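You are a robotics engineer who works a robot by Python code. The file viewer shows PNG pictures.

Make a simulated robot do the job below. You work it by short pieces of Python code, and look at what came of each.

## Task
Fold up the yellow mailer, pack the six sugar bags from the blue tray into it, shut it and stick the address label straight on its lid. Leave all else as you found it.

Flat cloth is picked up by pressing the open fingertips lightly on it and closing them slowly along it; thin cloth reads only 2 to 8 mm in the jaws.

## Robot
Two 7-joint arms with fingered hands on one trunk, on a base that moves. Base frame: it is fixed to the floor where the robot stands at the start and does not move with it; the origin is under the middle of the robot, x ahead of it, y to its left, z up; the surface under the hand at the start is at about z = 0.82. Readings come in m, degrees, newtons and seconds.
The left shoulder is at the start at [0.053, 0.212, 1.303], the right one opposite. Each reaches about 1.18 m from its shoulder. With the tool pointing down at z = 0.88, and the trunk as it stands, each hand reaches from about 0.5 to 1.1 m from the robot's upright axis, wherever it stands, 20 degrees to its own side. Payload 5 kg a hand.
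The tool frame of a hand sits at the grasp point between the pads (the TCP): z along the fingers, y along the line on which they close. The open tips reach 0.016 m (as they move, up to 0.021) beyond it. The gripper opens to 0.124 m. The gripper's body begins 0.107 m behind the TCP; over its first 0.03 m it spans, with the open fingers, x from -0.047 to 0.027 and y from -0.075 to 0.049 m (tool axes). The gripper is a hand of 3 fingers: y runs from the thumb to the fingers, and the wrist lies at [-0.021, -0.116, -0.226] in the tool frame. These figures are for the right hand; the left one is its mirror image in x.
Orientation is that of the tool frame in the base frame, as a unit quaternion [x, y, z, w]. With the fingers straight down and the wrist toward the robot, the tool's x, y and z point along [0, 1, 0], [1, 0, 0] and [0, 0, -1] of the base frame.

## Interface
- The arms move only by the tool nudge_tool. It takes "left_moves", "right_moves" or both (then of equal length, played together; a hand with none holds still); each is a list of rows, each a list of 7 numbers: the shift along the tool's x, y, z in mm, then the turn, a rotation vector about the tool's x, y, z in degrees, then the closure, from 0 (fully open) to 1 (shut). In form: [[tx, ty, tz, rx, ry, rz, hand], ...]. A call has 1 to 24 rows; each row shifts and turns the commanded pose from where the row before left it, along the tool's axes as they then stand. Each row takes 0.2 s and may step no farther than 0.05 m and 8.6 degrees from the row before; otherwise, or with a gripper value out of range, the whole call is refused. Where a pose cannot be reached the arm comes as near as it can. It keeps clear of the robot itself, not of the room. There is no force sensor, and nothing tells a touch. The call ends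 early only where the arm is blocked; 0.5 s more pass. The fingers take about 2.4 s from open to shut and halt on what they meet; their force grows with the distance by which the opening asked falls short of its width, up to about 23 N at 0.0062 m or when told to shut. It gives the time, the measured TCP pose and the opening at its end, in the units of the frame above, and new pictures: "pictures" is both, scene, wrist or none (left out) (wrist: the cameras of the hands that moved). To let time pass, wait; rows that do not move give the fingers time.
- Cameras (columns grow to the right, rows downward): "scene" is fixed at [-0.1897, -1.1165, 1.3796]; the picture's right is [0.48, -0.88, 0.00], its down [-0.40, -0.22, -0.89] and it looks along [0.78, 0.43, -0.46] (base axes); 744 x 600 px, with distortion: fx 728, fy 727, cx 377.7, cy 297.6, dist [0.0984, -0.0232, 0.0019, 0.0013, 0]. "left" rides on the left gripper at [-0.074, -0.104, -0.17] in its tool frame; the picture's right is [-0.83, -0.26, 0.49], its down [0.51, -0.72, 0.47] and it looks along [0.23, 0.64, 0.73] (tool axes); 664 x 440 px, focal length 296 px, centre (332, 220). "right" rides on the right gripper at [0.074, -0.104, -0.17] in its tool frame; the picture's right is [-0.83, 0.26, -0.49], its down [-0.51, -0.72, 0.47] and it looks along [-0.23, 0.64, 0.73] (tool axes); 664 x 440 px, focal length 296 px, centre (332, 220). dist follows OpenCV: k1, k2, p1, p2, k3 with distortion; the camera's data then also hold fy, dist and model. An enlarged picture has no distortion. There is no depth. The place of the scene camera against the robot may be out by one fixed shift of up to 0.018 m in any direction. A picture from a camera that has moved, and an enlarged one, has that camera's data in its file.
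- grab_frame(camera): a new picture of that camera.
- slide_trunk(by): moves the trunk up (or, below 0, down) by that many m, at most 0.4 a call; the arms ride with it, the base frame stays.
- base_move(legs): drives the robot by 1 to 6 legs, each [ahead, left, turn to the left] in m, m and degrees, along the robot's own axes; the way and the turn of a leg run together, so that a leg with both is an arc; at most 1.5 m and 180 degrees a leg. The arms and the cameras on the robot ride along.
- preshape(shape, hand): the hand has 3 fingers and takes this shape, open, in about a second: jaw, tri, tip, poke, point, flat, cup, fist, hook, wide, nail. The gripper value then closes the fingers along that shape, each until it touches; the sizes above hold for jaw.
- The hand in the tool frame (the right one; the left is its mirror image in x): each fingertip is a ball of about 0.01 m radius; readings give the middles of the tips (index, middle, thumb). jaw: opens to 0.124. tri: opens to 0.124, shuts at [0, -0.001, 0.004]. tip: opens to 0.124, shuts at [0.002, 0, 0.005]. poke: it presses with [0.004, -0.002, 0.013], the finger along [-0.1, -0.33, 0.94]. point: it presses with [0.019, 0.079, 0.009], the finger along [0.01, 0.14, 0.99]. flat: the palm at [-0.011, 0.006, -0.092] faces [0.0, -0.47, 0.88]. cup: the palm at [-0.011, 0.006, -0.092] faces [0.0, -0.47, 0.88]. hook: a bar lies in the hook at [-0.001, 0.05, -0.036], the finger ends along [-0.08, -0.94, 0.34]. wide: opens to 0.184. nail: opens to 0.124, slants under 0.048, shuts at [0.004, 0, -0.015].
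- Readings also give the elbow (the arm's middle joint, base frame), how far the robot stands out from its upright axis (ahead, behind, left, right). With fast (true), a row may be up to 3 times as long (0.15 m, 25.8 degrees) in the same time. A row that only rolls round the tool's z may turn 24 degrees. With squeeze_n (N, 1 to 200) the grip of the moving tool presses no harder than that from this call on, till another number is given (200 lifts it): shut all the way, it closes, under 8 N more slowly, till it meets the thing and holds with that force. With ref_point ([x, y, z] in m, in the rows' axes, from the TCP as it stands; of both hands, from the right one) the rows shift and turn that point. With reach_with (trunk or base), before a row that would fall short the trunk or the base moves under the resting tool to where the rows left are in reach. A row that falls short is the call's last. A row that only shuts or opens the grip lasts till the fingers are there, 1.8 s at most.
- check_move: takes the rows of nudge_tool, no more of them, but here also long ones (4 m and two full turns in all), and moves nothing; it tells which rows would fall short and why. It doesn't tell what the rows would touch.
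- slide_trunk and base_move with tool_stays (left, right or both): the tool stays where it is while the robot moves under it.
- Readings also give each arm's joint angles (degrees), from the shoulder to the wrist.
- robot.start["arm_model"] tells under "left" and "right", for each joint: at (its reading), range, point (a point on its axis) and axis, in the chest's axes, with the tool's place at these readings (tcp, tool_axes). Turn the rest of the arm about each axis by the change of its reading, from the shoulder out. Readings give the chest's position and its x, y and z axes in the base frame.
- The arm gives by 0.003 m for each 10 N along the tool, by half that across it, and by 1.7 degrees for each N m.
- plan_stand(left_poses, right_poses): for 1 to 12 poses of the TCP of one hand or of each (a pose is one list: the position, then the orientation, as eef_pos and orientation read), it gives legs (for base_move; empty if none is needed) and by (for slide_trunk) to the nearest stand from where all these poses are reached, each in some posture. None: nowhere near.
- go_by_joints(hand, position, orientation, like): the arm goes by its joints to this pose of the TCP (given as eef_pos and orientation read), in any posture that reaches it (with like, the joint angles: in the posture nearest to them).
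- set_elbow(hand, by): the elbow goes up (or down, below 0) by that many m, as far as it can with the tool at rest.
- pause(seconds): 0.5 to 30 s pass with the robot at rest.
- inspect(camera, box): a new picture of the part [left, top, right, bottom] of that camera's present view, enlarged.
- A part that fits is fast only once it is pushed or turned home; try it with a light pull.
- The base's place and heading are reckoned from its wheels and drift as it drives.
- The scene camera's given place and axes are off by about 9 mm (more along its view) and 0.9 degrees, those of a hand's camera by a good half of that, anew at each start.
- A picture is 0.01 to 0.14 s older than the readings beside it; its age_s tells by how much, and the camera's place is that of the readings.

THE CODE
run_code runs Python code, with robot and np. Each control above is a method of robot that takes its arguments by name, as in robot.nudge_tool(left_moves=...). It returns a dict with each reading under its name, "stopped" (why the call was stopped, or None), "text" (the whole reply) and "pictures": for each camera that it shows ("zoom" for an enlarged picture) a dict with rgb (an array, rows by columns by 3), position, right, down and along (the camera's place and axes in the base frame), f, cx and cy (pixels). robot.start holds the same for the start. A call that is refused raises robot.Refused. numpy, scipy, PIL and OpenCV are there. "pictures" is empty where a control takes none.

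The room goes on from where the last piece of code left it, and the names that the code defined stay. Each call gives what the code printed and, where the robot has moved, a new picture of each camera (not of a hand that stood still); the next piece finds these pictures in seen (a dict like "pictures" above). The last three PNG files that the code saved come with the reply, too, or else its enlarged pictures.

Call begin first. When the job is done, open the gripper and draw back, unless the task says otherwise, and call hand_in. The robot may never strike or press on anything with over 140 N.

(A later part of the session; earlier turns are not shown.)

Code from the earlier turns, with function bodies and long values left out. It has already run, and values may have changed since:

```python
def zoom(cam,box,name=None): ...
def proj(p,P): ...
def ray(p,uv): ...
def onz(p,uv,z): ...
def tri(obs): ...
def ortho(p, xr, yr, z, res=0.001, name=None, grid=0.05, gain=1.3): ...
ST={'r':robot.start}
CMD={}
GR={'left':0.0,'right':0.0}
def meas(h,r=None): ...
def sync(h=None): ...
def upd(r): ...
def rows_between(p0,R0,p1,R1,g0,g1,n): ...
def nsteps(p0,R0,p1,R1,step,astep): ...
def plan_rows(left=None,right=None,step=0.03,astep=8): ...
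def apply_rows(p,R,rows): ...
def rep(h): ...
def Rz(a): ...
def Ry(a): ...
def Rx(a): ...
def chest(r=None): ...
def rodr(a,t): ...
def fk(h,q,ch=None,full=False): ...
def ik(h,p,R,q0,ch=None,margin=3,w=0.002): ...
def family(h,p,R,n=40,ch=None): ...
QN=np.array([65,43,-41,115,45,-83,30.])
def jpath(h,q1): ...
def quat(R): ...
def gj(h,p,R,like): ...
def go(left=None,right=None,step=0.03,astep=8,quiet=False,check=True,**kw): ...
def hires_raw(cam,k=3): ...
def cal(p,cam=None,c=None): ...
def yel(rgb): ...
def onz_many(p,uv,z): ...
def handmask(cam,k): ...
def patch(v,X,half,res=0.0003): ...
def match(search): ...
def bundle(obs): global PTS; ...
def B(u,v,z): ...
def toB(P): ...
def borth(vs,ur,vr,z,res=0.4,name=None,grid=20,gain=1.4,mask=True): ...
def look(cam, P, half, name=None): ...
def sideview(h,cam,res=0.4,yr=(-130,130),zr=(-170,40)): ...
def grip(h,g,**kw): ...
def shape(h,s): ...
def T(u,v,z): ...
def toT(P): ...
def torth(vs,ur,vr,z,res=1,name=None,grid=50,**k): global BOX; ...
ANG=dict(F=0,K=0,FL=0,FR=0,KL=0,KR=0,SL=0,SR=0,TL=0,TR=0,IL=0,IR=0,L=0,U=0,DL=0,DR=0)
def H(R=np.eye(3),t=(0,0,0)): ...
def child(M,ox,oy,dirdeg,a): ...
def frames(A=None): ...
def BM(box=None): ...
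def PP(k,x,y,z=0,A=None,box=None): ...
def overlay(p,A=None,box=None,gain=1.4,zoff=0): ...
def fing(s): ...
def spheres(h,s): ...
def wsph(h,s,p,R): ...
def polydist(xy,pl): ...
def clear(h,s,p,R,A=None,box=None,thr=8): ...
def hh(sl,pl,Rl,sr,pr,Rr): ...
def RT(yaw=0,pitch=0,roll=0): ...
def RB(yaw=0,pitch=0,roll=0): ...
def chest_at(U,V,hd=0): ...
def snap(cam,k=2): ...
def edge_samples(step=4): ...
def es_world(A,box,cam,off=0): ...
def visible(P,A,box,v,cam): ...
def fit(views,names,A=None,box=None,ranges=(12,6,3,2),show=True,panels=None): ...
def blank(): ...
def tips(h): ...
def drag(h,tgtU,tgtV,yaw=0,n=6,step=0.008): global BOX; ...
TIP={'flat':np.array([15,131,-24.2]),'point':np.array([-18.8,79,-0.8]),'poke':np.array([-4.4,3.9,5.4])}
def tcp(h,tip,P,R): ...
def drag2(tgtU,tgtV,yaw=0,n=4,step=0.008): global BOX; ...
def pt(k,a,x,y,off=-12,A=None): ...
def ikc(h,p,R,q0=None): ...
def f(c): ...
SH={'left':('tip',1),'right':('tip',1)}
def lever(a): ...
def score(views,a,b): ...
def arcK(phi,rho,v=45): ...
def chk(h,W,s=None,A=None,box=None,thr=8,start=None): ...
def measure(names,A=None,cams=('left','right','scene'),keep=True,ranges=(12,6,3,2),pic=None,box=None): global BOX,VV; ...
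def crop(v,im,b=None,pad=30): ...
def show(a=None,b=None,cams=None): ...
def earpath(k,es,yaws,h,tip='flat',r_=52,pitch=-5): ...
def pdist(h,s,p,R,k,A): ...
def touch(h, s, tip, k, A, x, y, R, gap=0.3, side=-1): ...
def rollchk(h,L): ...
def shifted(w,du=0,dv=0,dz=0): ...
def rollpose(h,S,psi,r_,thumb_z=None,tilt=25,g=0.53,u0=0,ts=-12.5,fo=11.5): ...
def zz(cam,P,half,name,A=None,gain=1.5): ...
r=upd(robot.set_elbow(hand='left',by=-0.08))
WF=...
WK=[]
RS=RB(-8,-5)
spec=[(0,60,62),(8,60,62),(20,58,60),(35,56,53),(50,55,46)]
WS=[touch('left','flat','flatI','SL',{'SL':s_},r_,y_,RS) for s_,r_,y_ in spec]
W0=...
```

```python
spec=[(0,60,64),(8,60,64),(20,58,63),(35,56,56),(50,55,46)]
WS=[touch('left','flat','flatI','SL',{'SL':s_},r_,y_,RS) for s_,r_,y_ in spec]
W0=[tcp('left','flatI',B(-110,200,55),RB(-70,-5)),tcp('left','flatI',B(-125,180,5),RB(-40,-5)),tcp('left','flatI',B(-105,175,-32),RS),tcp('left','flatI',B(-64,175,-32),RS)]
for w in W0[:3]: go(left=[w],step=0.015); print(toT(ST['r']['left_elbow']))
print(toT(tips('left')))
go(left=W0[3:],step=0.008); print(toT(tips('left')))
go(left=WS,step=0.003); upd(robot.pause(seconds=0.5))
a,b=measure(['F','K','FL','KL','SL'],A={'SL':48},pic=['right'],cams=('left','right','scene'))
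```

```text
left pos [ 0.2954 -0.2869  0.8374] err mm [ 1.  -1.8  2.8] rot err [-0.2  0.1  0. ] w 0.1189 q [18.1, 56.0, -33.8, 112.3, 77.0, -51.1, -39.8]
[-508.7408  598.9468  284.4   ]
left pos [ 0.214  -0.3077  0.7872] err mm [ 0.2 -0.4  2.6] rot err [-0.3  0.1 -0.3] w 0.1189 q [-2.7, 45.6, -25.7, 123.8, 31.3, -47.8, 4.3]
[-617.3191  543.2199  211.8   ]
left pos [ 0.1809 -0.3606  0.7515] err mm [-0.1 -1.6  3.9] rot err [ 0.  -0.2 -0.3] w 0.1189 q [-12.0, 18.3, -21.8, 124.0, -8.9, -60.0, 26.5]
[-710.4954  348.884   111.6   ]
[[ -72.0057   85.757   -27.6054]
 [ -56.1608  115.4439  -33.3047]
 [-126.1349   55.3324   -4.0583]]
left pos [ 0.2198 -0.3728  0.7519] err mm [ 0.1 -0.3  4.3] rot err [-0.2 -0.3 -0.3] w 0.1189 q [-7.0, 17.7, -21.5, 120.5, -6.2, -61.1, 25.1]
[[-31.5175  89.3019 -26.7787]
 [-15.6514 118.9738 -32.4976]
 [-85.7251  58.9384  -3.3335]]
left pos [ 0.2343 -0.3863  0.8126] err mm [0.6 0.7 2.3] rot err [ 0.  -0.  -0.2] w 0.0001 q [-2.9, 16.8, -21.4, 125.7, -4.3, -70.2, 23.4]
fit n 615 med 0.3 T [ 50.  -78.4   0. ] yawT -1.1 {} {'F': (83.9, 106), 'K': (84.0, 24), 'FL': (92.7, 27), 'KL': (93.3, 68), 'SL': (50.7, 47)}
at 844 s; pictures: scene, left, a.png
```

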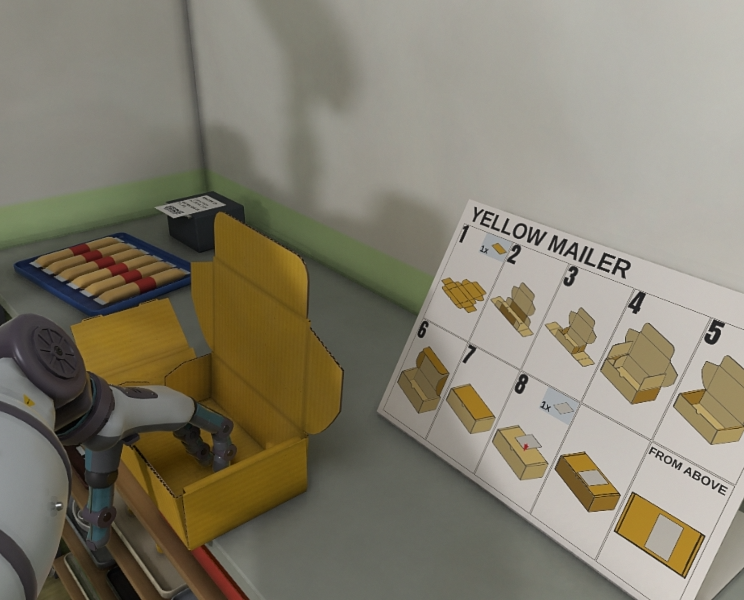

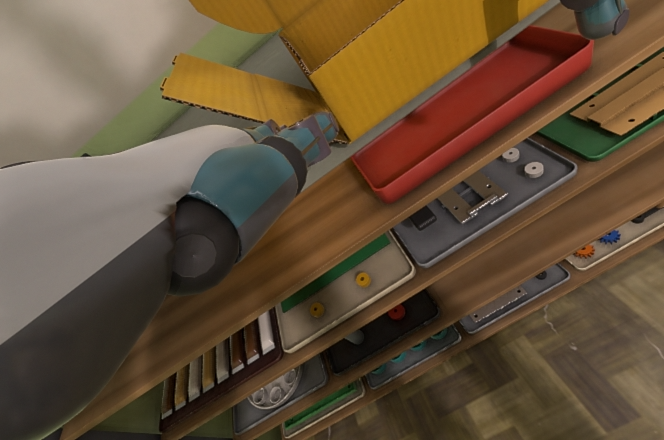

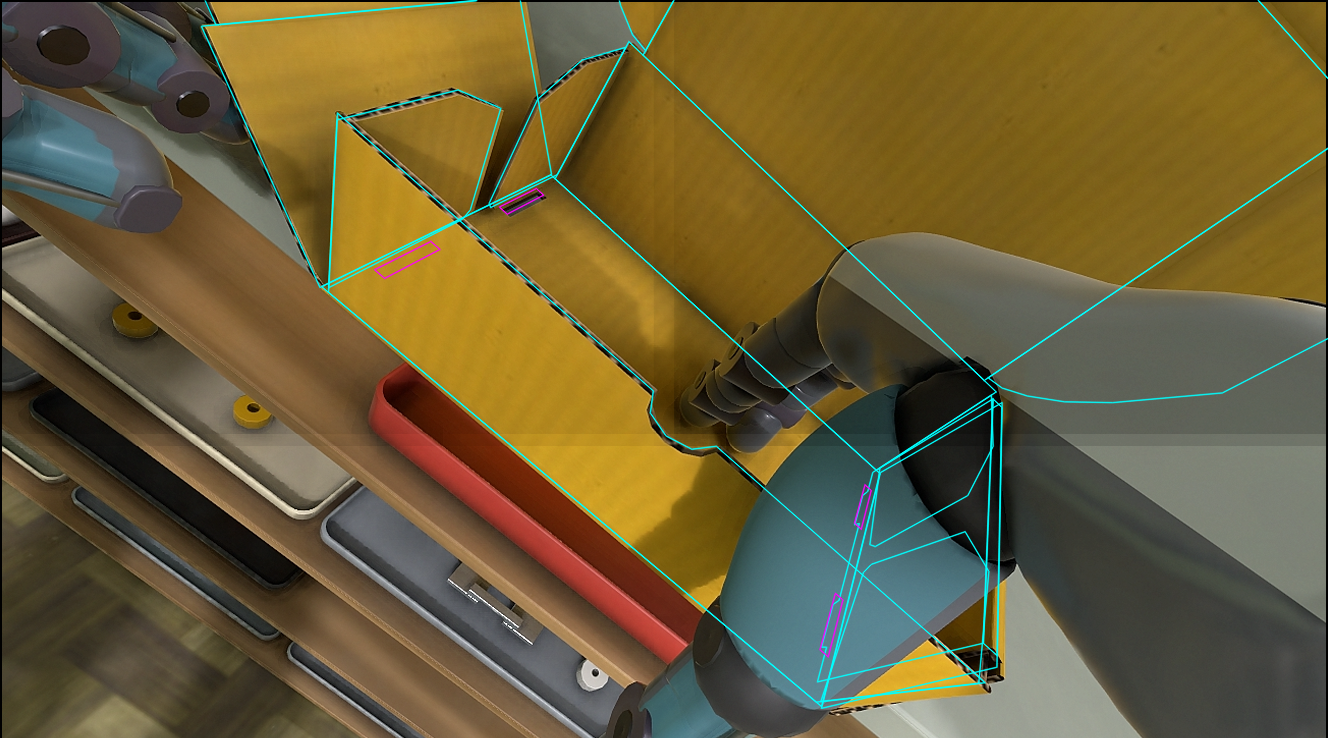

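```python
RS=RB(-6,-5)
WS=[touch('left','flat','flatI','SL',{'SL':s_},r_,y_,RS) for s_,r_,y_ in[(56,55,44),(66,54,40),(78,54,35),(87,54,31)]]
go(left=WS,step=0.003); upd(robot.pause(seconds=2.5))
go(left=[tcp('left','flatI',B(-40,160,50),RS),tcp('left','flatI',B(-45,205,35),RS),tcp('left','flatI',B(-40,240,70),RB(-30,-5))],step=0.008); print(toT(ST['r']['left_elbow']))
W=[(B(-40,320,100),RB(-60,-15)),(B(0,300,130),RB(-85,-25))]
chk('left',W,A={'SL':62})
for w in W: go(left=[w]); print(toT(ST['r']['left_elbow']))
shape('left','jaw'); grip('left',0.53); upd(robot.pause(seconds=0.7)); SH['left']=('jaw',0.53); print(ST['r']['left_fingertips'])
a,b=measure(['F','K','L','FL','KL','SL','IL'],A={'SL':62,'IL':0},pic=['right'],ranges=(16,10,6,3,2))
```

```text
left pos [ 0.2565 -0.4233  0.8363] err mm [0.  0.9 1.9] rot err [-0.3  0.1 -0.2] w 0.1193 q [3.2, 15.1, -23.3, 123.5, -2.4, -73.7, 21.9]
left pos [ 0.3291 -0.288   0.8515] err mm [ 0.3 -0.4  1.9] rot err [-0.2 -0.1  0. ] w 0.0 q [4.8, 41.8, -14.9, 119.6, 40.7, -58.3, -1.0]
[-572.9135  527.1565  191.8   ]
0 {} hh 207 ik ok [20, 38, -11, 103, 78, -68, -47] [-468, 504, 194]
1 {} hh 214 ik ok [34, 31, -12, 83, 95, -87, -72] [-371, 456, 205]
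left pos [ 0.4187 -0.3175  0.9215] err mm [ 2. -1.  2.] rot err [ 0.2 -0.3 -0.4] w 0.0 q [23.9, 46.0, -20.5, 102.3, 83.5, -59.3, -45.3]
[-462.057   548.0462  240.4   ]
left pos [ 0.4481 -0.3516  0.9522] err mm [ 2.6 -0.9  2.7] rot err [-0.4  0.2 -0.3] w 0.0 q [37.2, 38.0, -22.6, 82.6, 103.4, -80.0, -73.6]
[-367.8749  495.4256  240.3   ]
[[-0.0078, 0.0392, 0.0057], [0.0151, 0.0398, 0.0052], [0.0002, -0.0404, 0.0029]]
fit n 739 med 0.34 T [ 55.9 -79.6   0. ] yawT -7.15 {} {'F': (85.1, 147), 'K': (85.1, 17), 'L': (-1.6, 5), 'FL': (91.8, 37), 'KL': (92.1, 60), 'SL': (63.8, 54), 'IL': (0.4, 89)}
at 873 s; pictures: scene, left, a.png
```

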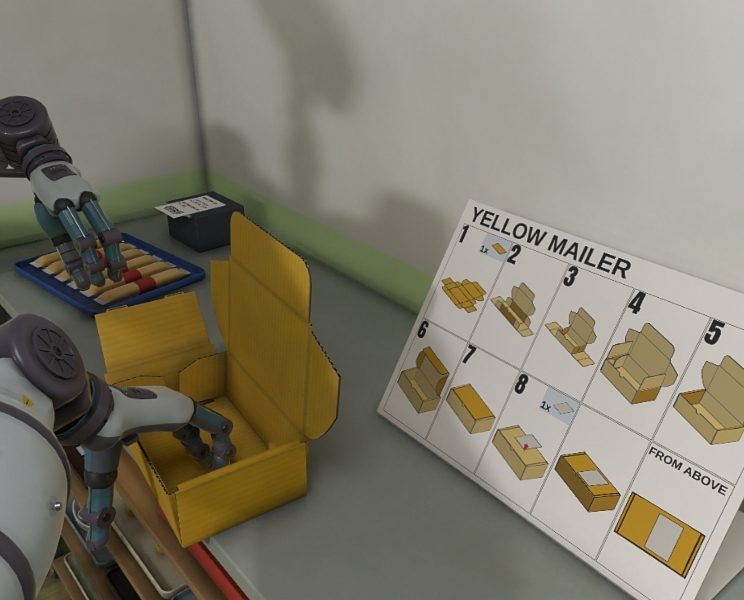

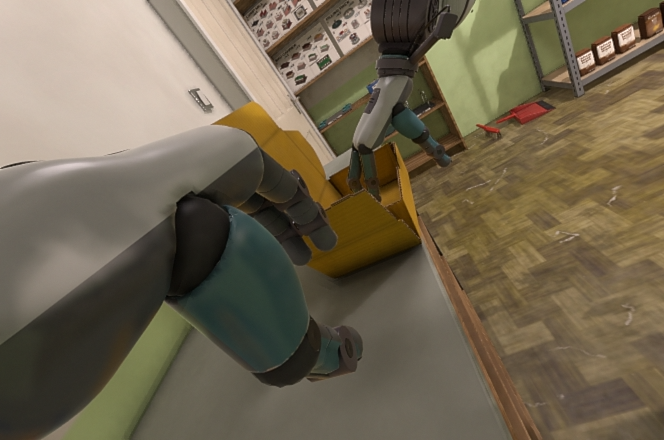

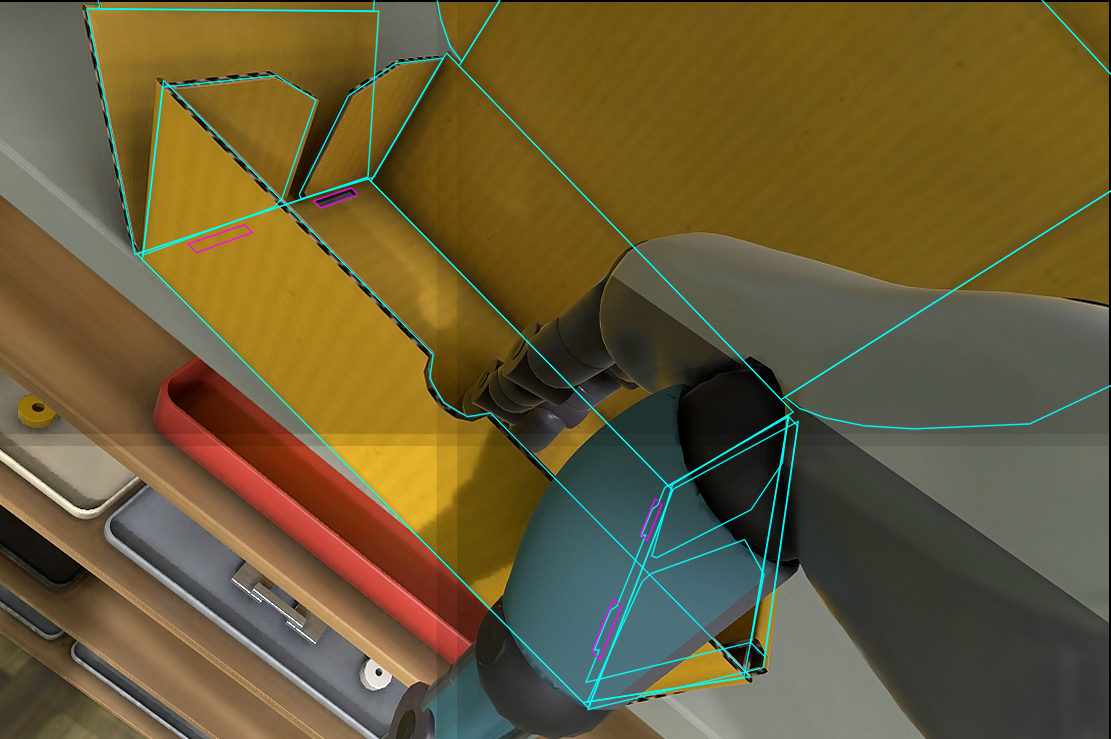

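```python
print(toB(tips('right')))
U0=-5
L1=[rollpose('left',S,psi,r_,tilt=t,u0=U0) for S,psi,r_,t in[(64,0,58,40),(72,8,57,37),(80,14,55,33),(89,20,53,29),(90,35,52,26),(90,50,52,25),(90,65,53,25),(90,78,54,25)]]
L2=[rollpose('left',90,psi,r_,tz,u0=U0) for psi,r_,tz in[(90,54,53),(98,54,52),(105,54,50),(112,54,48),(120,54,46),(128,54,44),(135,54,41)]]
rollchk('left',[L1[0],L1[4],L2[0],L2[-1]])
pre=shifted(L1[0][0],dv=35); chk('left',[pre])
go(left=[pre],step=0.015)
go(left=[l[0] for l in L1],step=0.003,astep=1.5); upd(robot.pause(seconds=1))
print(toB(meas('left')[0])-toB(CMD['left'][0]))
a,b=measure(['F','SL','TL'],A={'SL':90,'TL':78,'IL':0},pic=['right'],ranges=(10,6,3,2),keep=False)
```

```text
[[  -5.0672   -9.7818   13.9698]
 [   4.6818  -32.8796   14.2287]
 [-135.4741  -63.5751    9.8575]]
{'SL': 64, 'TL': 0, 'IL': 0} 40 0.53 [ -5. 218.  97.] {'IL': (-7.1, 'middle1')} (183.6, 'index2', 'palm0') ('ok', [42, 26, -23, 64, 110, -90, -89], [-312, 407, 216]) {}
{'SL': 90, 'TL': 35, 'IL': 0} 26 0.53 [ -5. 129. 114.] {'IL': (-0.0, 'index2')} (93.1, 'index2', 'palm0') ('ok', [44, 25, -32, 78, 98, -81, -74], [-301, 398, 220]) {}
{'SL': 90, 'TL': 90, 'IL': 0} 24 0.53 [-5. 93. 73.] {'SL': (1.0, 'thumb3'), 'IL': (-0.0, 'middle2')} (52.2, 'index2', 'index0') ('ok', [43, 22, -35, 76, 94, -78, -75], [-300, 375, 209]) {}
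{'SL': 90, 'TL': 90, 'IL': 45} 2 0.64 [-5. 95. 47.] {'FL': (5.4, 'thumb3'), 'SL': (0.3, 'thumb3'), 'IL': (-0.1, 'middle2')} (44.9, 'middle0', 'index0') ('ok', [48, 22, -44, 80, 75, -80, -62], [-275, 369, 229]) {}
0 {} hh 218 ik ok [43, 27, -23, 61, 111, -92, -91] [-309, 417, 225]
left pos [ 0.45   -0.4067  0.9198] err mm [-1.4 -0.1  3.4] rot err [ 0.  -0.1 -0.5] w 0.0588 q [43.7, 27.0, -23.4, 60.8, 111.7, -92.5, -90.8]
left pos [ 0.3746 -0.5417  0.9069] err mm [-0.   1.2  2.6] rot err [-0.5  0.3 -0.4] w 0.0583 q [43.5, 22.2, -33.5, 76.3, 95.7, -79.1, -75.2]
[-0.2099 -0.0476  3.6286]
fit n 590 med 0.24 T [ 56.8 -79.8   0. ] yawT -6.92 {} {'F': (84.3, 88), 'SL': (88.0, 80), 'TL': (81.0, 0)}
at 899 s; pictures: scene, left, a.png
```

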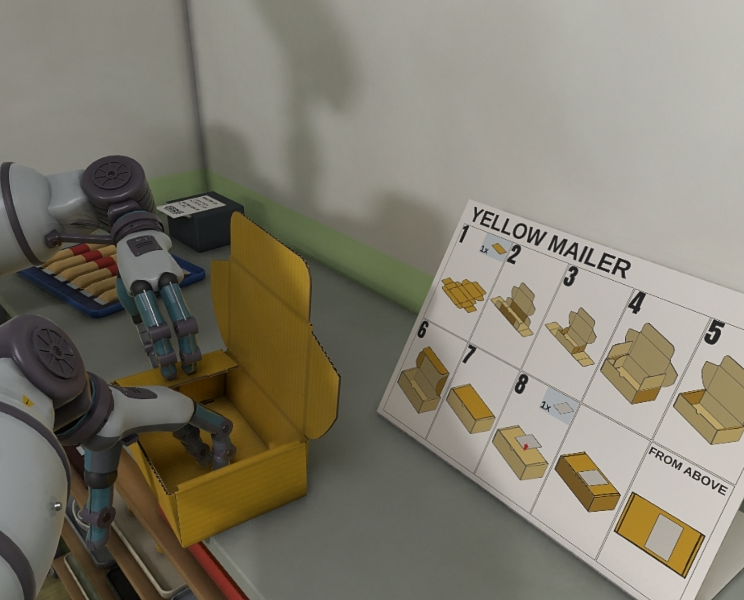

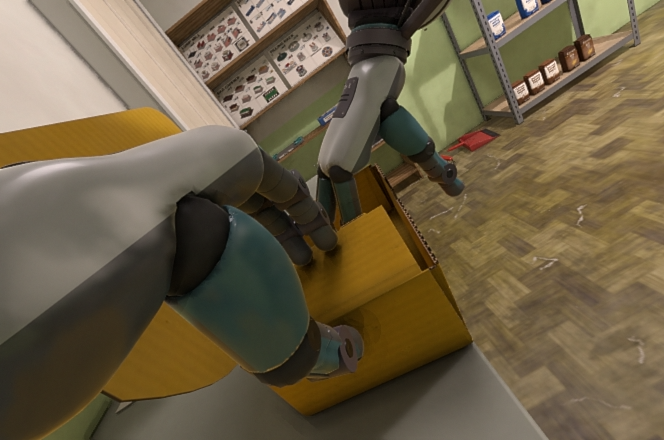

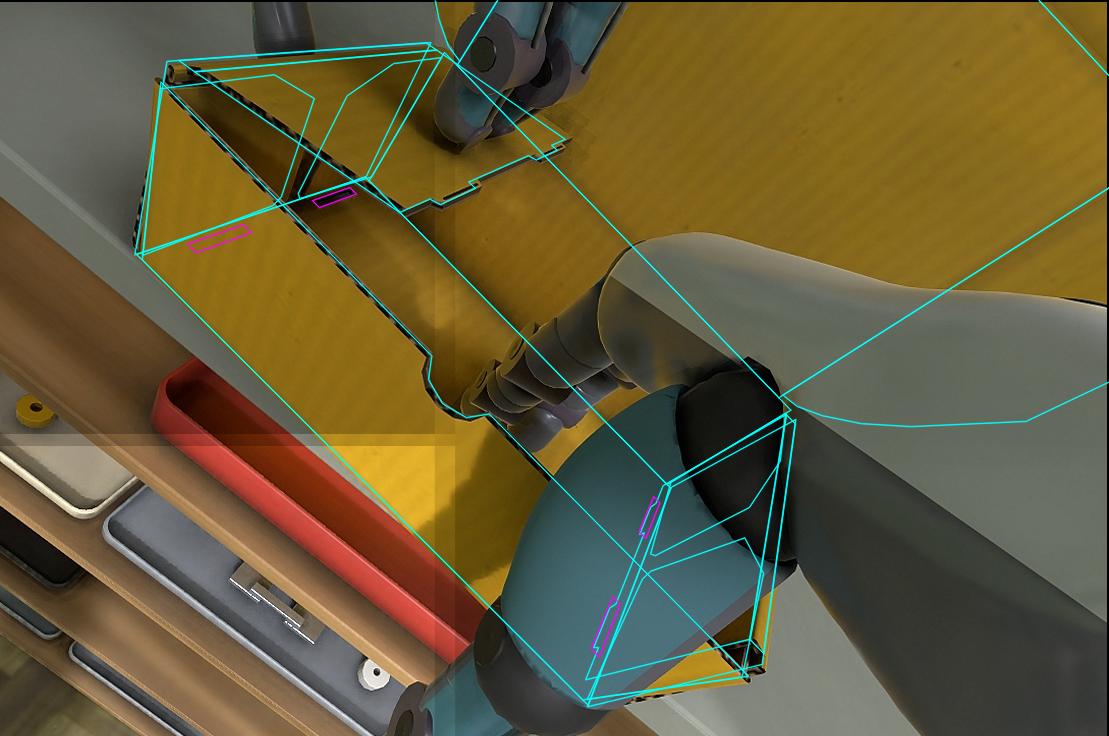

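```python
go(left=[shifted(l[0],dz=-2) for l in L2],step=0.003,astep=1.5); upd(robot.pause(seconds=1))
print(toB(tips('left')).round(1).tolist())
z=zz('right',B(0,90,40),0.06,'a.png',{'SL':90,'TL':90,'IL':45})
L3=[rollpose('left',90,psi,r_,tz,u0=U0) for psi,r_,tz in[(140,53,39),(145,53,36),(150,52,33),(155,52,30),(160,52,28),(165,51,26)]]
go(left=[shifted(l[0],dz=-2) for l in L3],step=0.002,astep=1.5,squeeze_n=200); upd(robot.pause(seconds=1))
L4=[rollpose('left',90,psi,r_,tz,u0=U0) for psi,r_,tz in[(169,51,24),(173,51,23),(177,51,22),(180,51,22)]]
for l in L4:
    go(left=[shifted(l[0],dz=-1.5)],step=0.002,astep=1.5,quiet=True); upd(robot.pause(seconds=0.7))
    print(l[1],round(GR['left'],3),ST['r']['left_width'],toB(tips('left')).round(1).tolist())
grip('left',0.97); upd(robot.pause(seconds=2.5)); print(ST['r']['left_width'],toB(tips('left')).round(1).tolist())
SH['left']=('jaw',0.92)
z=zz('right',B(0,95,35),0.06,'b.png',{'SL':90,'TL':90,'IL':90})
```

```text
left pos [ 0.375  -0.5438  0.8674] err mm [1.1 0.2 2.9] rot err [-0.2 -0.2 -0.5] w 0.0427 q [48.7, 22.4, -44.9, 79.9, 76.7, -79.4, -62.9]
[[-14.3, 66.2, 43.1], [10.6, 65.9, 42.6], [-4.2, 129.2, 42.2]]
left pos [ 0.3802 -0.5352  0.8547] err mm [ 0.9 -0.7  5.8] rot err [-0.2 -0.1 -0. ] w 0.0272 q [48.3, 22.7, -45.1, 79.1, 76.2, -78.9, -63.8]
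{'SL': 90, 'TL': 90, 'IL': 79} 0.85 0.0243 [[-12.3, 90.1, 32.3], [9.9, 90.2, 32.9], [-4.0, 124.8, 32.2]]
{'SL': 90, 'TL': 90, 'IL': 83} 0.878 0.0241 [[-11.2, 91.9, 31.7], [12.4, 90.6, 33.2], [-3.8, 125.4, 31.9]]
{'SL': 90, 'TL': 90, 'IL': 87} 0.906 0.0249 [[-11.7, 92.7, 32.5], [11.7, 91.8, 34.5], [-4.4, 125.5, 33.1]]
{'SL': 90, 'TL': 90, 'IL': 90} 0.928 0.0249 [[-11.7, 93.1, 32.2], [10.5, 93.1, 34.0], [-4.1, 126.8, 34.4]]
0.0246 [[-11.6, 93.2, 32.0], [10.6, 93.3, 33.8], [-4.8, 125.6, 34.2]]
at 926 s; pictures: scene, left, a.png, b.png
```

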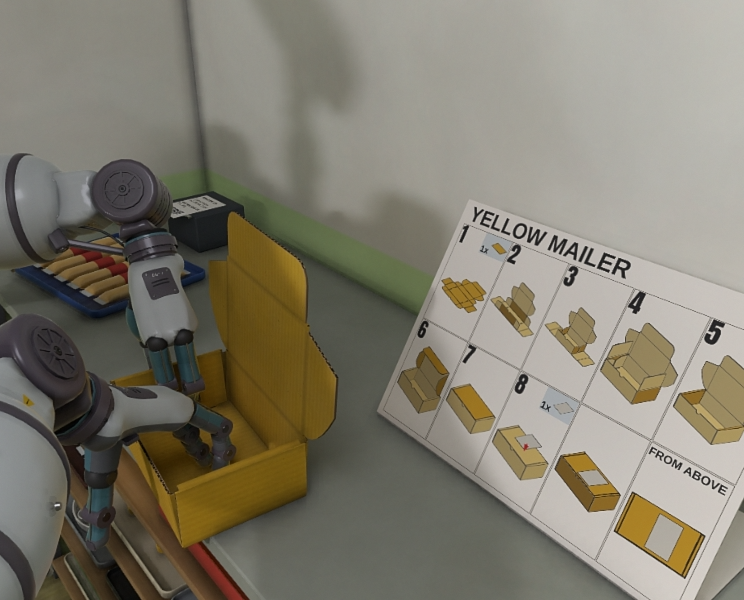

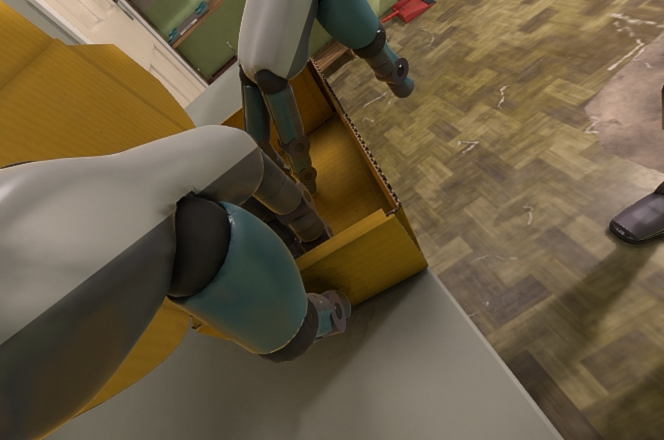

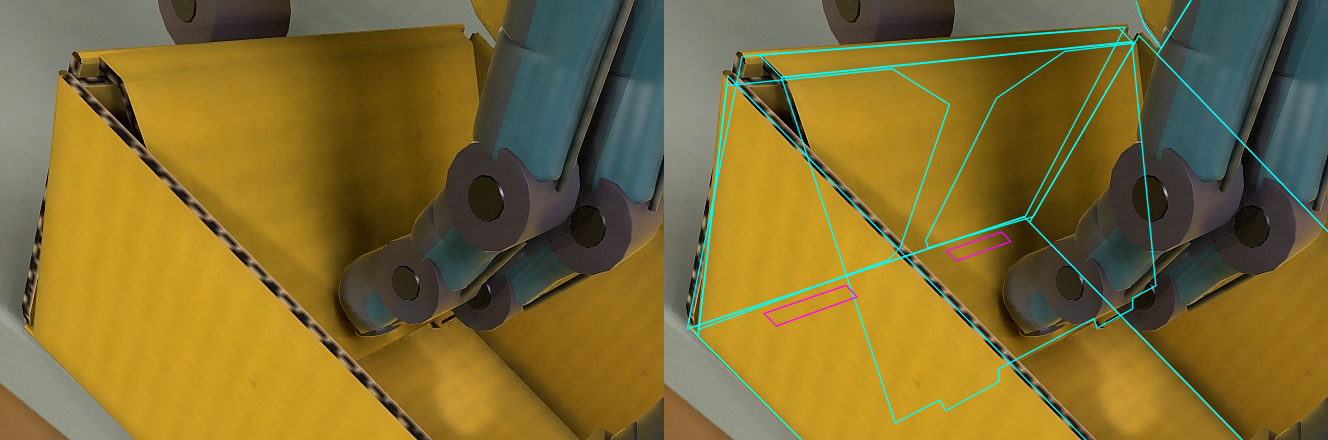

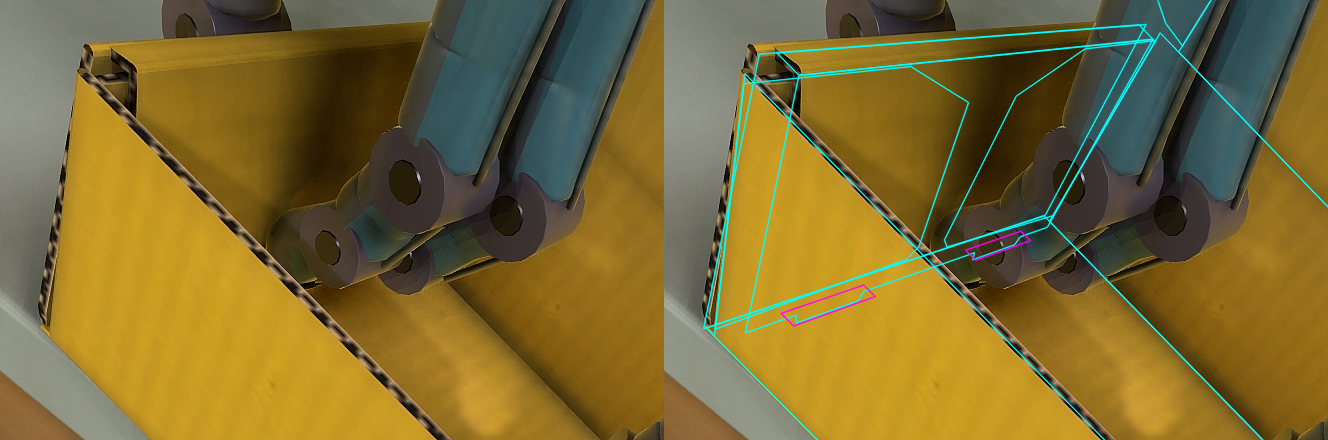

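```python
rep('left'); print(toB(meas('left')[0]),toB(CMD['left'][0]),ST['r']['left_fingertips'])
pm=toB(meas('left')[0]); pc=toB(CMD['left'][0])
go(left=[(B(pc[0],pm[1],pm[2]-3),None)],step=0.003); upd(robot.pause(seconds=1.5))
print(ST['r']['left_width'],toB(tips('left')).round(1).tolist(),ST['r']['left_fingertips'])
z=zz('right',B(0,95,35),0.06,'b.png',{'SL':90,'TL':90,'IL':90})
z=zz('scene',B(0,100,35),0.08,'c.png',{'SL':90,'TL':90,'IL':90})
```

```text
left pos [ 0.382  -0.5316  0.8548] err mm [-0.4 -2.5  9.8] rot err [-0.4  0.2 -0.1] w 0.0246 q [48.8, 23.2, -46.1, 78.6, 76.8, -78.5, -63.8]
[ -4.0929 110.0121  35.3   ] [ -5.    112.418  25.5  ] [[-0.0075, 0.0168, 0.0034], [0.0147, 0.0167, 0.0016], [-0.0007, -0.0156, 0.001]]
left pos [ 0.3824 -0.5305  0.8544] err mm [1.2 0.7 2.6] rot err [-0.2  0.2 -0. ] w 0.022 q [48.9, 23.3, -46.2, 79.0, 76.5, -78.7, -63.3]
0.0133 [[-11.6, 99.1, 32.4], [11.1, 99.1, 34.7], [-4.0, 123.0, 34.2]] [[-0.0078, 0.0116, 0.0038], [0.0149, 0.0116, 0.0014], [-0.0002, -0.0123, 0.0018]]
at 933 s; pictures: scene, left, b.png, c.png
```

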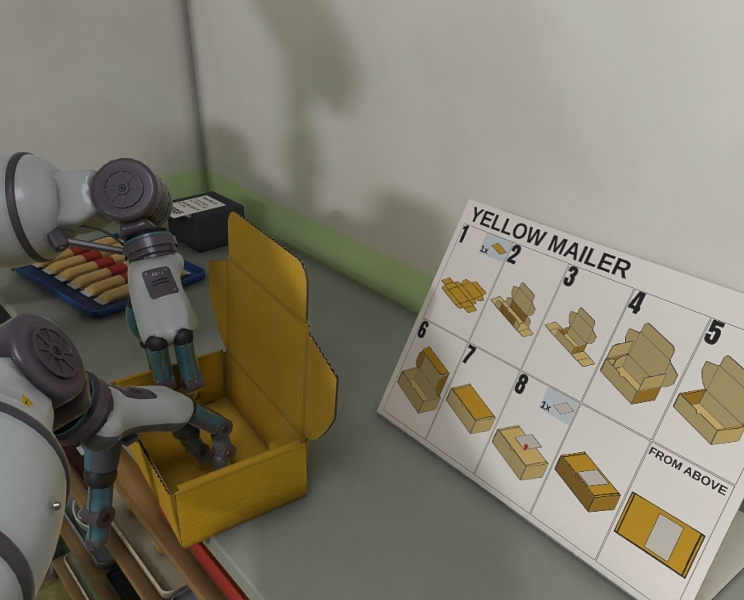

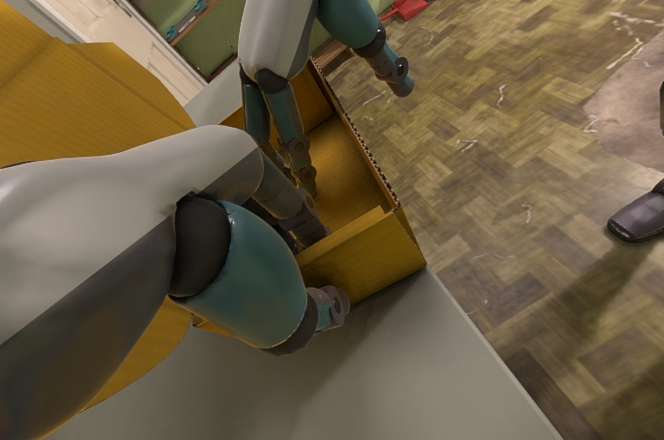

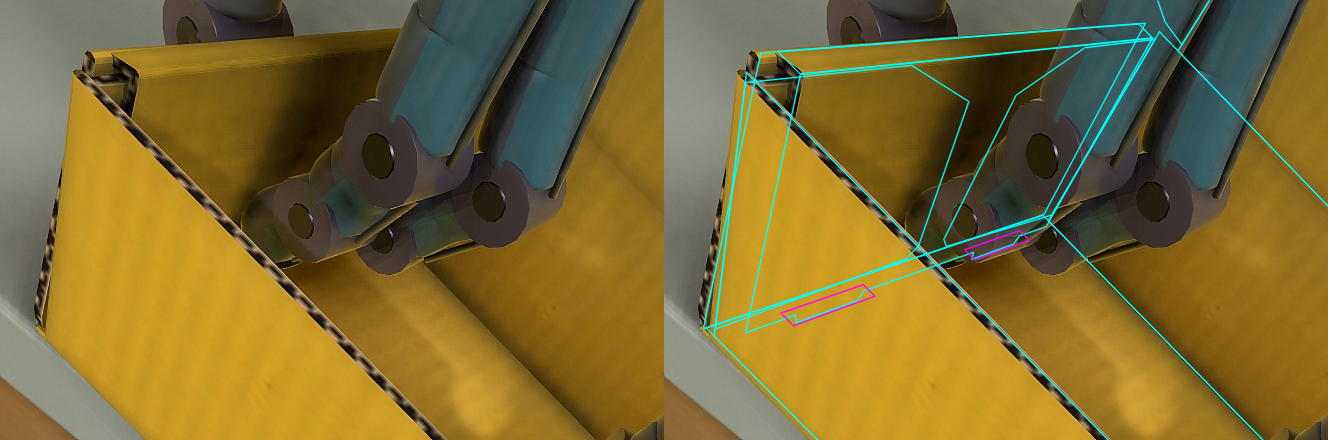

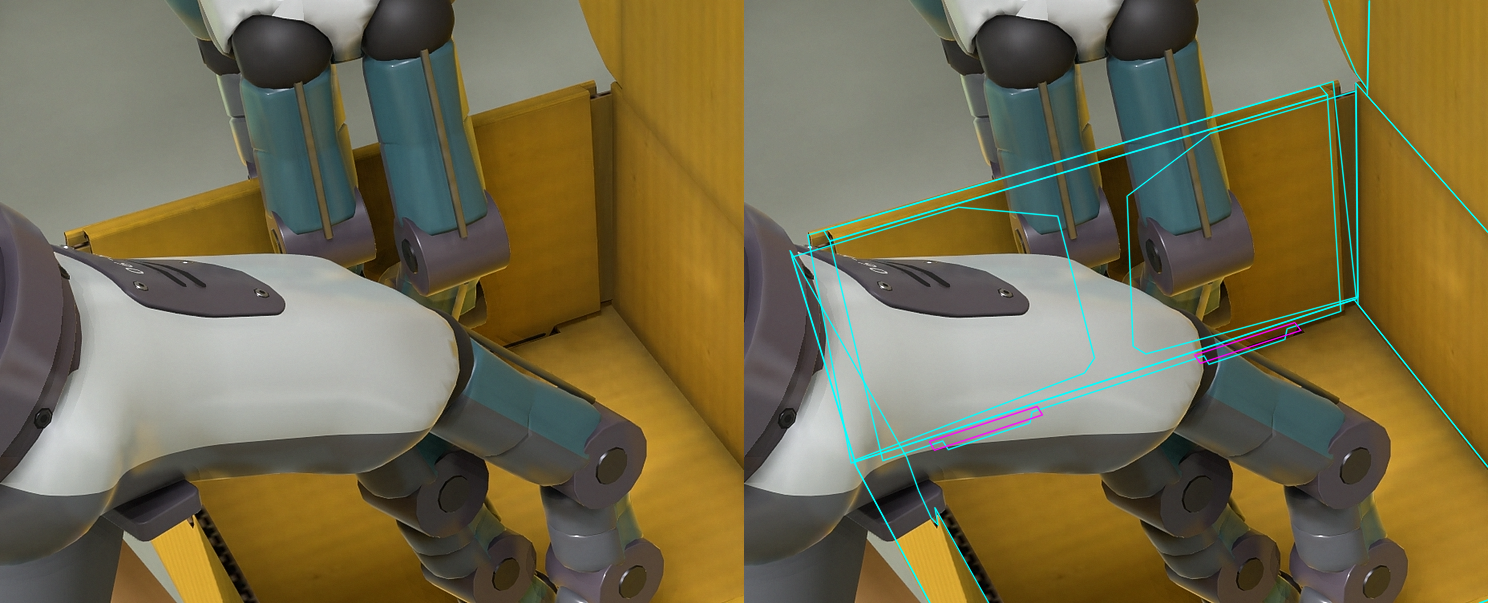

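```python
grip('left',1.0); upd(robot.pause(seconds=2)); print(ST['r']['left_width'],ST['r']['left_fingertips'])
grip('left',0.8); upd(robot.pause(seconds=0.5)); grip('left',0.65); upd(robot.pause(seconds=1)); SH['left']=('jaw',0.65)
go(left=[(CMD['left'][0]+[0,0,0.085],None)],step=0.01)
ANG.update(SL=90,TL=90,IL=90,FL=90,KL=90)
go(right=[(CMD['right'][0]+[0,0,0.012],None)],step=0.004)
W=[(B(-75,-25,120),None),(B(-40,-130,150),RB(45,0))]; chk('right',W); go(right=W,step=0.015)
go(left=[(B(-20,175,150),RB(-60,0))])
a,b=measure(['F','K','L','U','DL','DR'],cams=('left','right','scene'),pic=['scene'])
z=zz('right',B(0,109,20),0.055,'b.png'); z=zz('left',B(0,-109,20),0.055,'c.png')
```

```text
0.0136 [[-0.0089, 0.0115, 0.0028], [0.0149, 0.0116, 0.0014], [-0.0002, -0.0123, 0.0018]]
left pos [ 0.3815 -0.5305  0.9381] err mm [0.3 0.7 1.3] rot err [-0.2  0.2 -0. ] w 0.0446 q [52.2, 24.6, -44.5, 85.0, 78.2, -83.7, -57.0]
right pos [ 0.2497 -0.6332  0.8424] err mm [-0.2 -4.4 -1.1] rot err [-0.1  0.1  0. ] w 0.1175 q [38.3, 44.0, -58.8, 114.9, 19.5, -67.5, 52.4]
0 {} hh (36.4, 'middle0', 'index1') ik ok [44, 44, -56, 122, 25, -78, 53] [-353, -518, 275]
1 {} hh 42 ik ok [46, 58, -51, 116, 57, -58, 12] [-395, -600, 356]
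right pos [ 0.2324 -0.727   0.968 ] err mm [-0.4 -4.  -1.5] rot err [ 0.2  0.1 -0. ] w 0.1176 q [49.4, 59.4, -55.1, 115.8, 58.6, -55.8, 13.3]
left pos [ 0.4011 -0.4667  0.972 ] err mm [1.  0.5 2.5] rot err [-0.2  0.1 -0.5] w 0.0446 q [45.8, 33.6, -38.1, 99.8, 67.4, -76.3, -27.3]
fit n 673 med 0.5 T [ 57.2 -79.    0. ] yawT -7.07 {} {'F': (85.3, 161), 'K': (85.6, 16), 'L': (-0.9, 9), 'U': (1.6, 147), 'DL': (1.4, 52), 'DR': (-0.9, 69)}
at 963 s; pictures: scene, right, left, a.png, b.png, c.png
```

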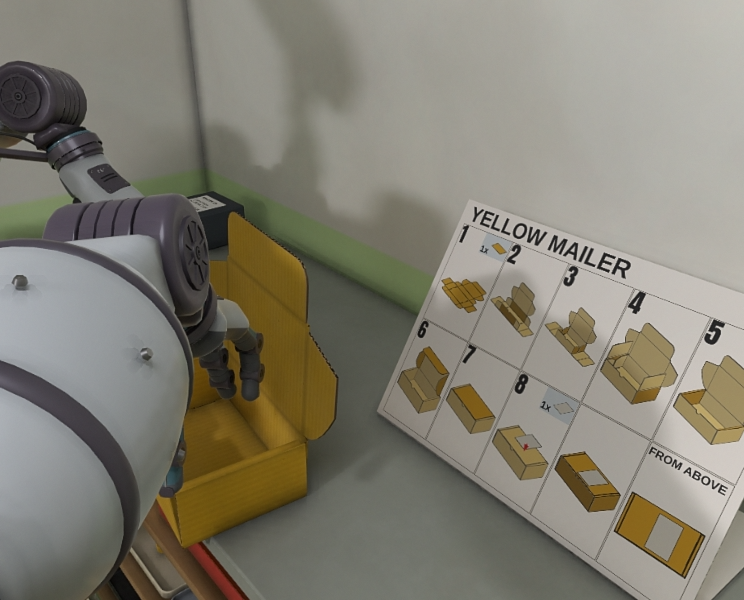

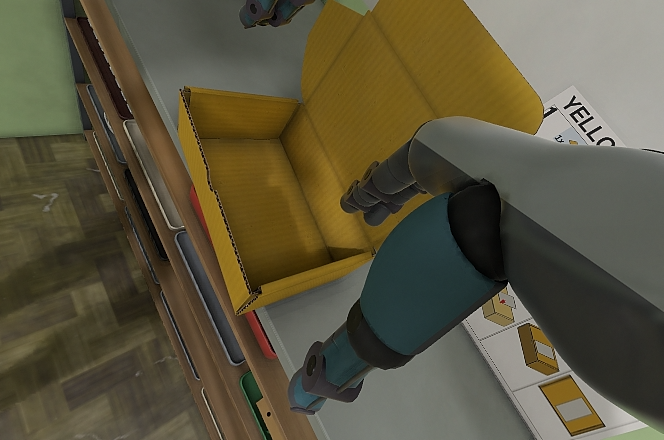

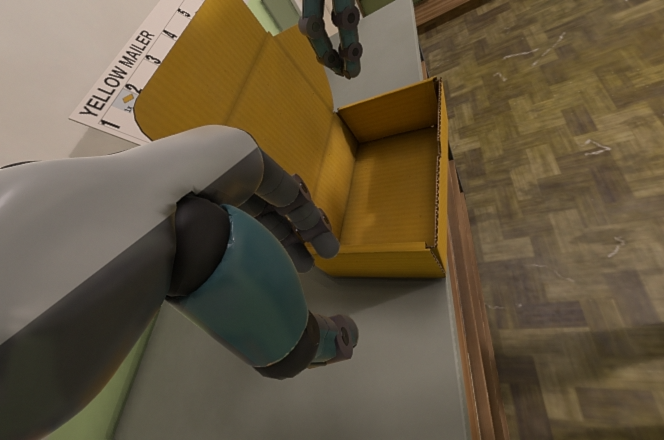

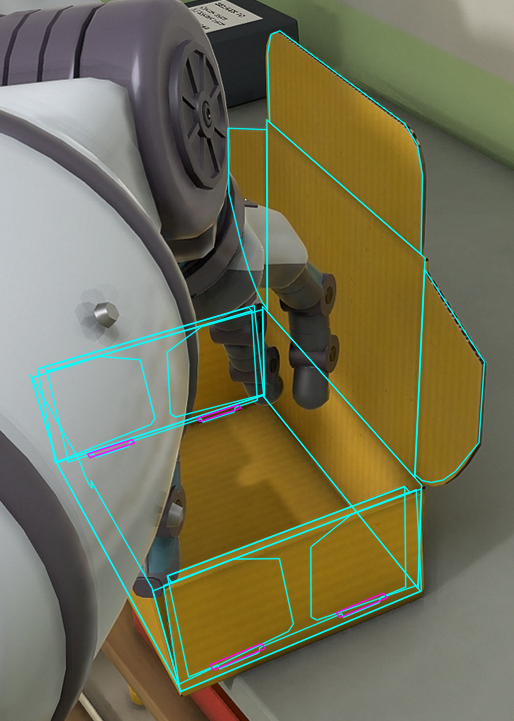

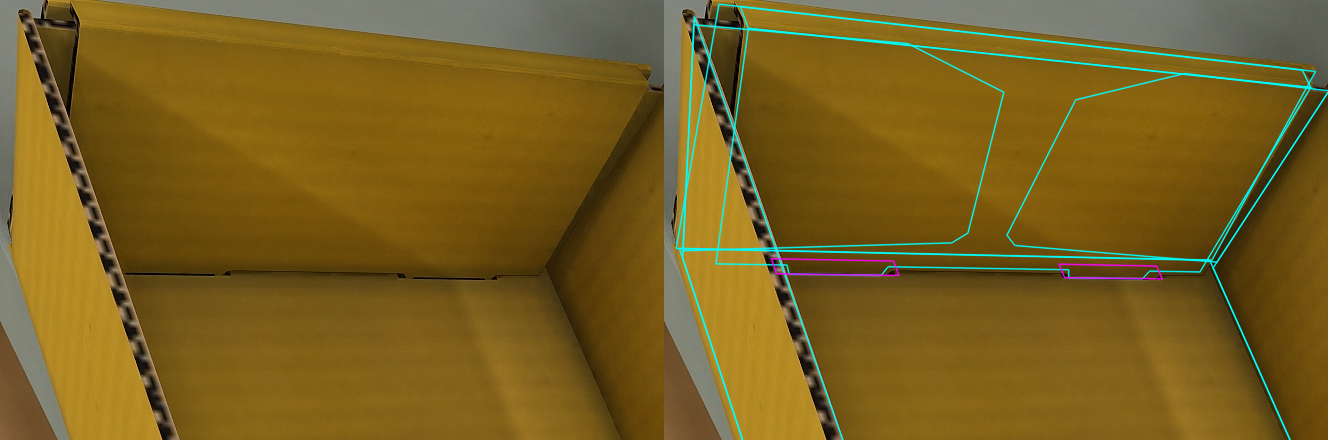

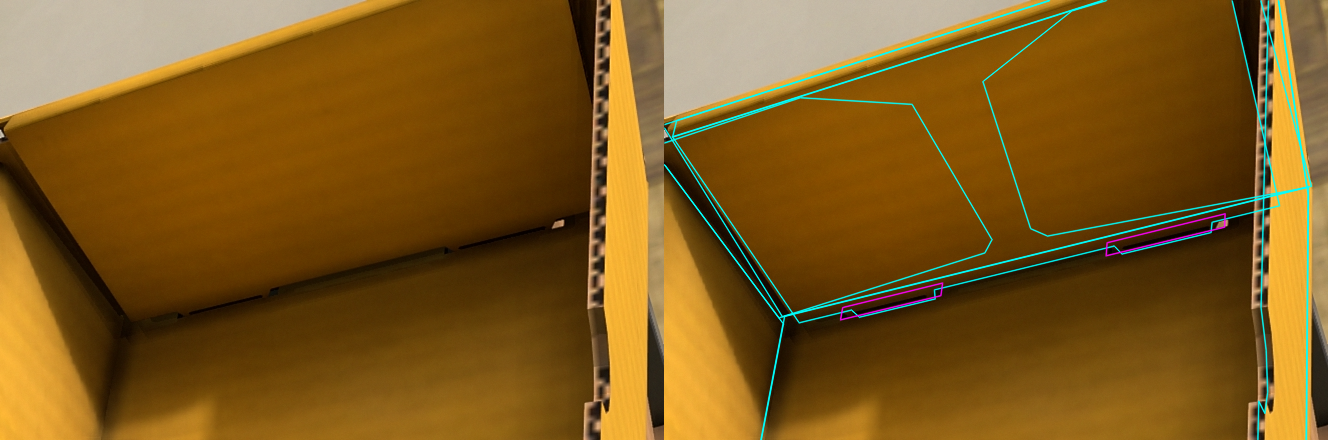

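```python
go(left=[(T(120,400,220),RT(-10))]); print(toT(ST['r']['left_elbow']))
grip('right',0.65); SH['right']=('jaw',0.65)
W=[(B(0,-125,130),RB(90,0)),(B(0,-111,110),RB(90,0)),(B(0,-111,47),RB(90,0))]; chk('right',W)
go(right=W[:2]); go(right=W[2:],step=0.012)
grip('right',1.0,squeeze_n=15); upd(robot.pause(seconds=0.7)); SH['right']=('jaw',0.92)
drag('right',105,120,0,step=0.01)
a,b=measure(['F','K','L'],cams=('left','right','scene'),pic=['left'],ranges=(16,10,6,3,2))
grip('right',0.65,squeeze_n=200); upd(robot.pause(seconds=0.7)); SH['right']=('jaw',0.65)
go(right=[(CMD['right'][0]+[0,0,0.08],None),(T(40,-120,200),RT(45))],step=0.015)
for st in[(-591,0,0),(-520,40,0),(-480,40,0),(-500,60,10)]:
    ch=chest_at(*st); s=str(st)
    for V_,U_ in[(405,200),(520,185),(630,168)]:
        best=None
        for q0 in(QN,np.array([50,10,-10,100,20,-100,90.]),np.array([60,30,-60,70,30,-90,140.])):
            q,e=ik('left',T(U_,V_,20),RT(97),q0,ch,margin=4,w=0.003)
            if best is None or e<best[1]-0.02: best=(q,e)
        q,e=best; s+='\n   %s %s %s'%('ok' if e<0.1 else 'XX%.1f'%e,np.round(q).astype(int).tolist(),np.round(toT(fk('left',q,ch,True)[2][3])).tolist())
    print(s)
```

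```text
left pos [ 0.5745 -0.2094  1.0411] err mm [1.8 0.6 1.6] rot err [-0.3  0.2 -0.1] w 0.0446 q [40.1, 50.0, -21.1, 99.2, 51.2, -74.6, 11.7]
[-388.3646  567.3252  309.3   ]
0 {} hh 503 ik ok [52, 48, -50, 95, 90, -71, -52] [-331, -548, 333]
1 {} hh 499 ik ok [52, 46, -51, 94, 89, -69, -52] [-327, -538, 323]
2 {} hh 502 ik ok [49, 45, -52, 89, 88, -66, -56] [-334, -526, 301]
right pos [ 0.2766 -0.7293  0.9262] err mm [-1.9 -3.1 -3.3] rot err [-0.1  0.1  0.3] w 0.0433 q [56.6, 48.8, -58.8, 92.8, 93.1, -65.3, -52.5]
right pos [ 0.2785 -0.7304  0.8656] err mm [-0.  -4.2 -0.9] rot err [-0.1  0.1  0.3] w 0.0433 q [53.0, 46.6, -59.3, 88.5, 91.7, -62.3, -56.8]
right pos [ 0.4088 -0.57    0.8647] err mm [-1.7 -3.9 -1.8] rot err [-0.3  0.4 -0.2] w 0.0056 q [61.1, 25.1, -64.6, 74.2, 86.1, -64.8, -54.5]
fit n 332 med 0.44 T [102.8 115.6   0. ] yawT -0.95 {} {'F': (90.0, 26), 'K': (80.3, 4), 'L': (4.7, 5)}
right pos [ 0.3002 -0.6632  1.0177] err mm [-1.3 -2.4 -1.8] rot err [ 0.1 -0.1 -0.1] w 0.0441 q [59.1, 49.3, -58.2, 111.5, 62.1, -62.6, 9.8]
(-591, 0, 0)
   ok [57, 25, -44, 56, 12, -102, 111] [-236.0, 391.0, 286.0]
   ok [56, 32, -43, 55, 15, -97, 106] [-260.0, 447.0, 299.0]
   ok [56, 38, -42, 49, 17, -89, 100] [-275.0, 486.0, 318.0]
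(-520, 40, 0)
   ok [50, 30, -47, 74, 17, -111, 119] [-210.0, 472.0, 262.0]
   ok [45, 36, -37, 74, 13, -106, 109] [-251.0, 514.0, 257.0]
   ok [44, 43, -35, 71, 17, -99, 105] [-278.0, 563.0, 281.0]
(-480, 40, 0)
   ok [53, 38, -58, 82, 28, -111, 128] [-181.0, 521.0, 293.0]
   ok [40, 38, -34, 82, 13, -109, 110] [-246.0, 532.0, 244.0]
   ok [38, 46, -32, 79, 17, -101, 107] [-276.0, 583.0, 274.0]
(-500, 60, 10)
   ok [45, 9, -29, 71, -13, -111, 101] [-237.0, 382.0, 198.0]
   ok [50, 25, -43, 71, 9, -106, 108] [-253.0, 506.0, 249.0]
   ok [50, 32, -41, 69, 12, -100, 103] [-279.0, 555.0, 268.0]
at 988 s; pictures: scene, right, left, a.png
```

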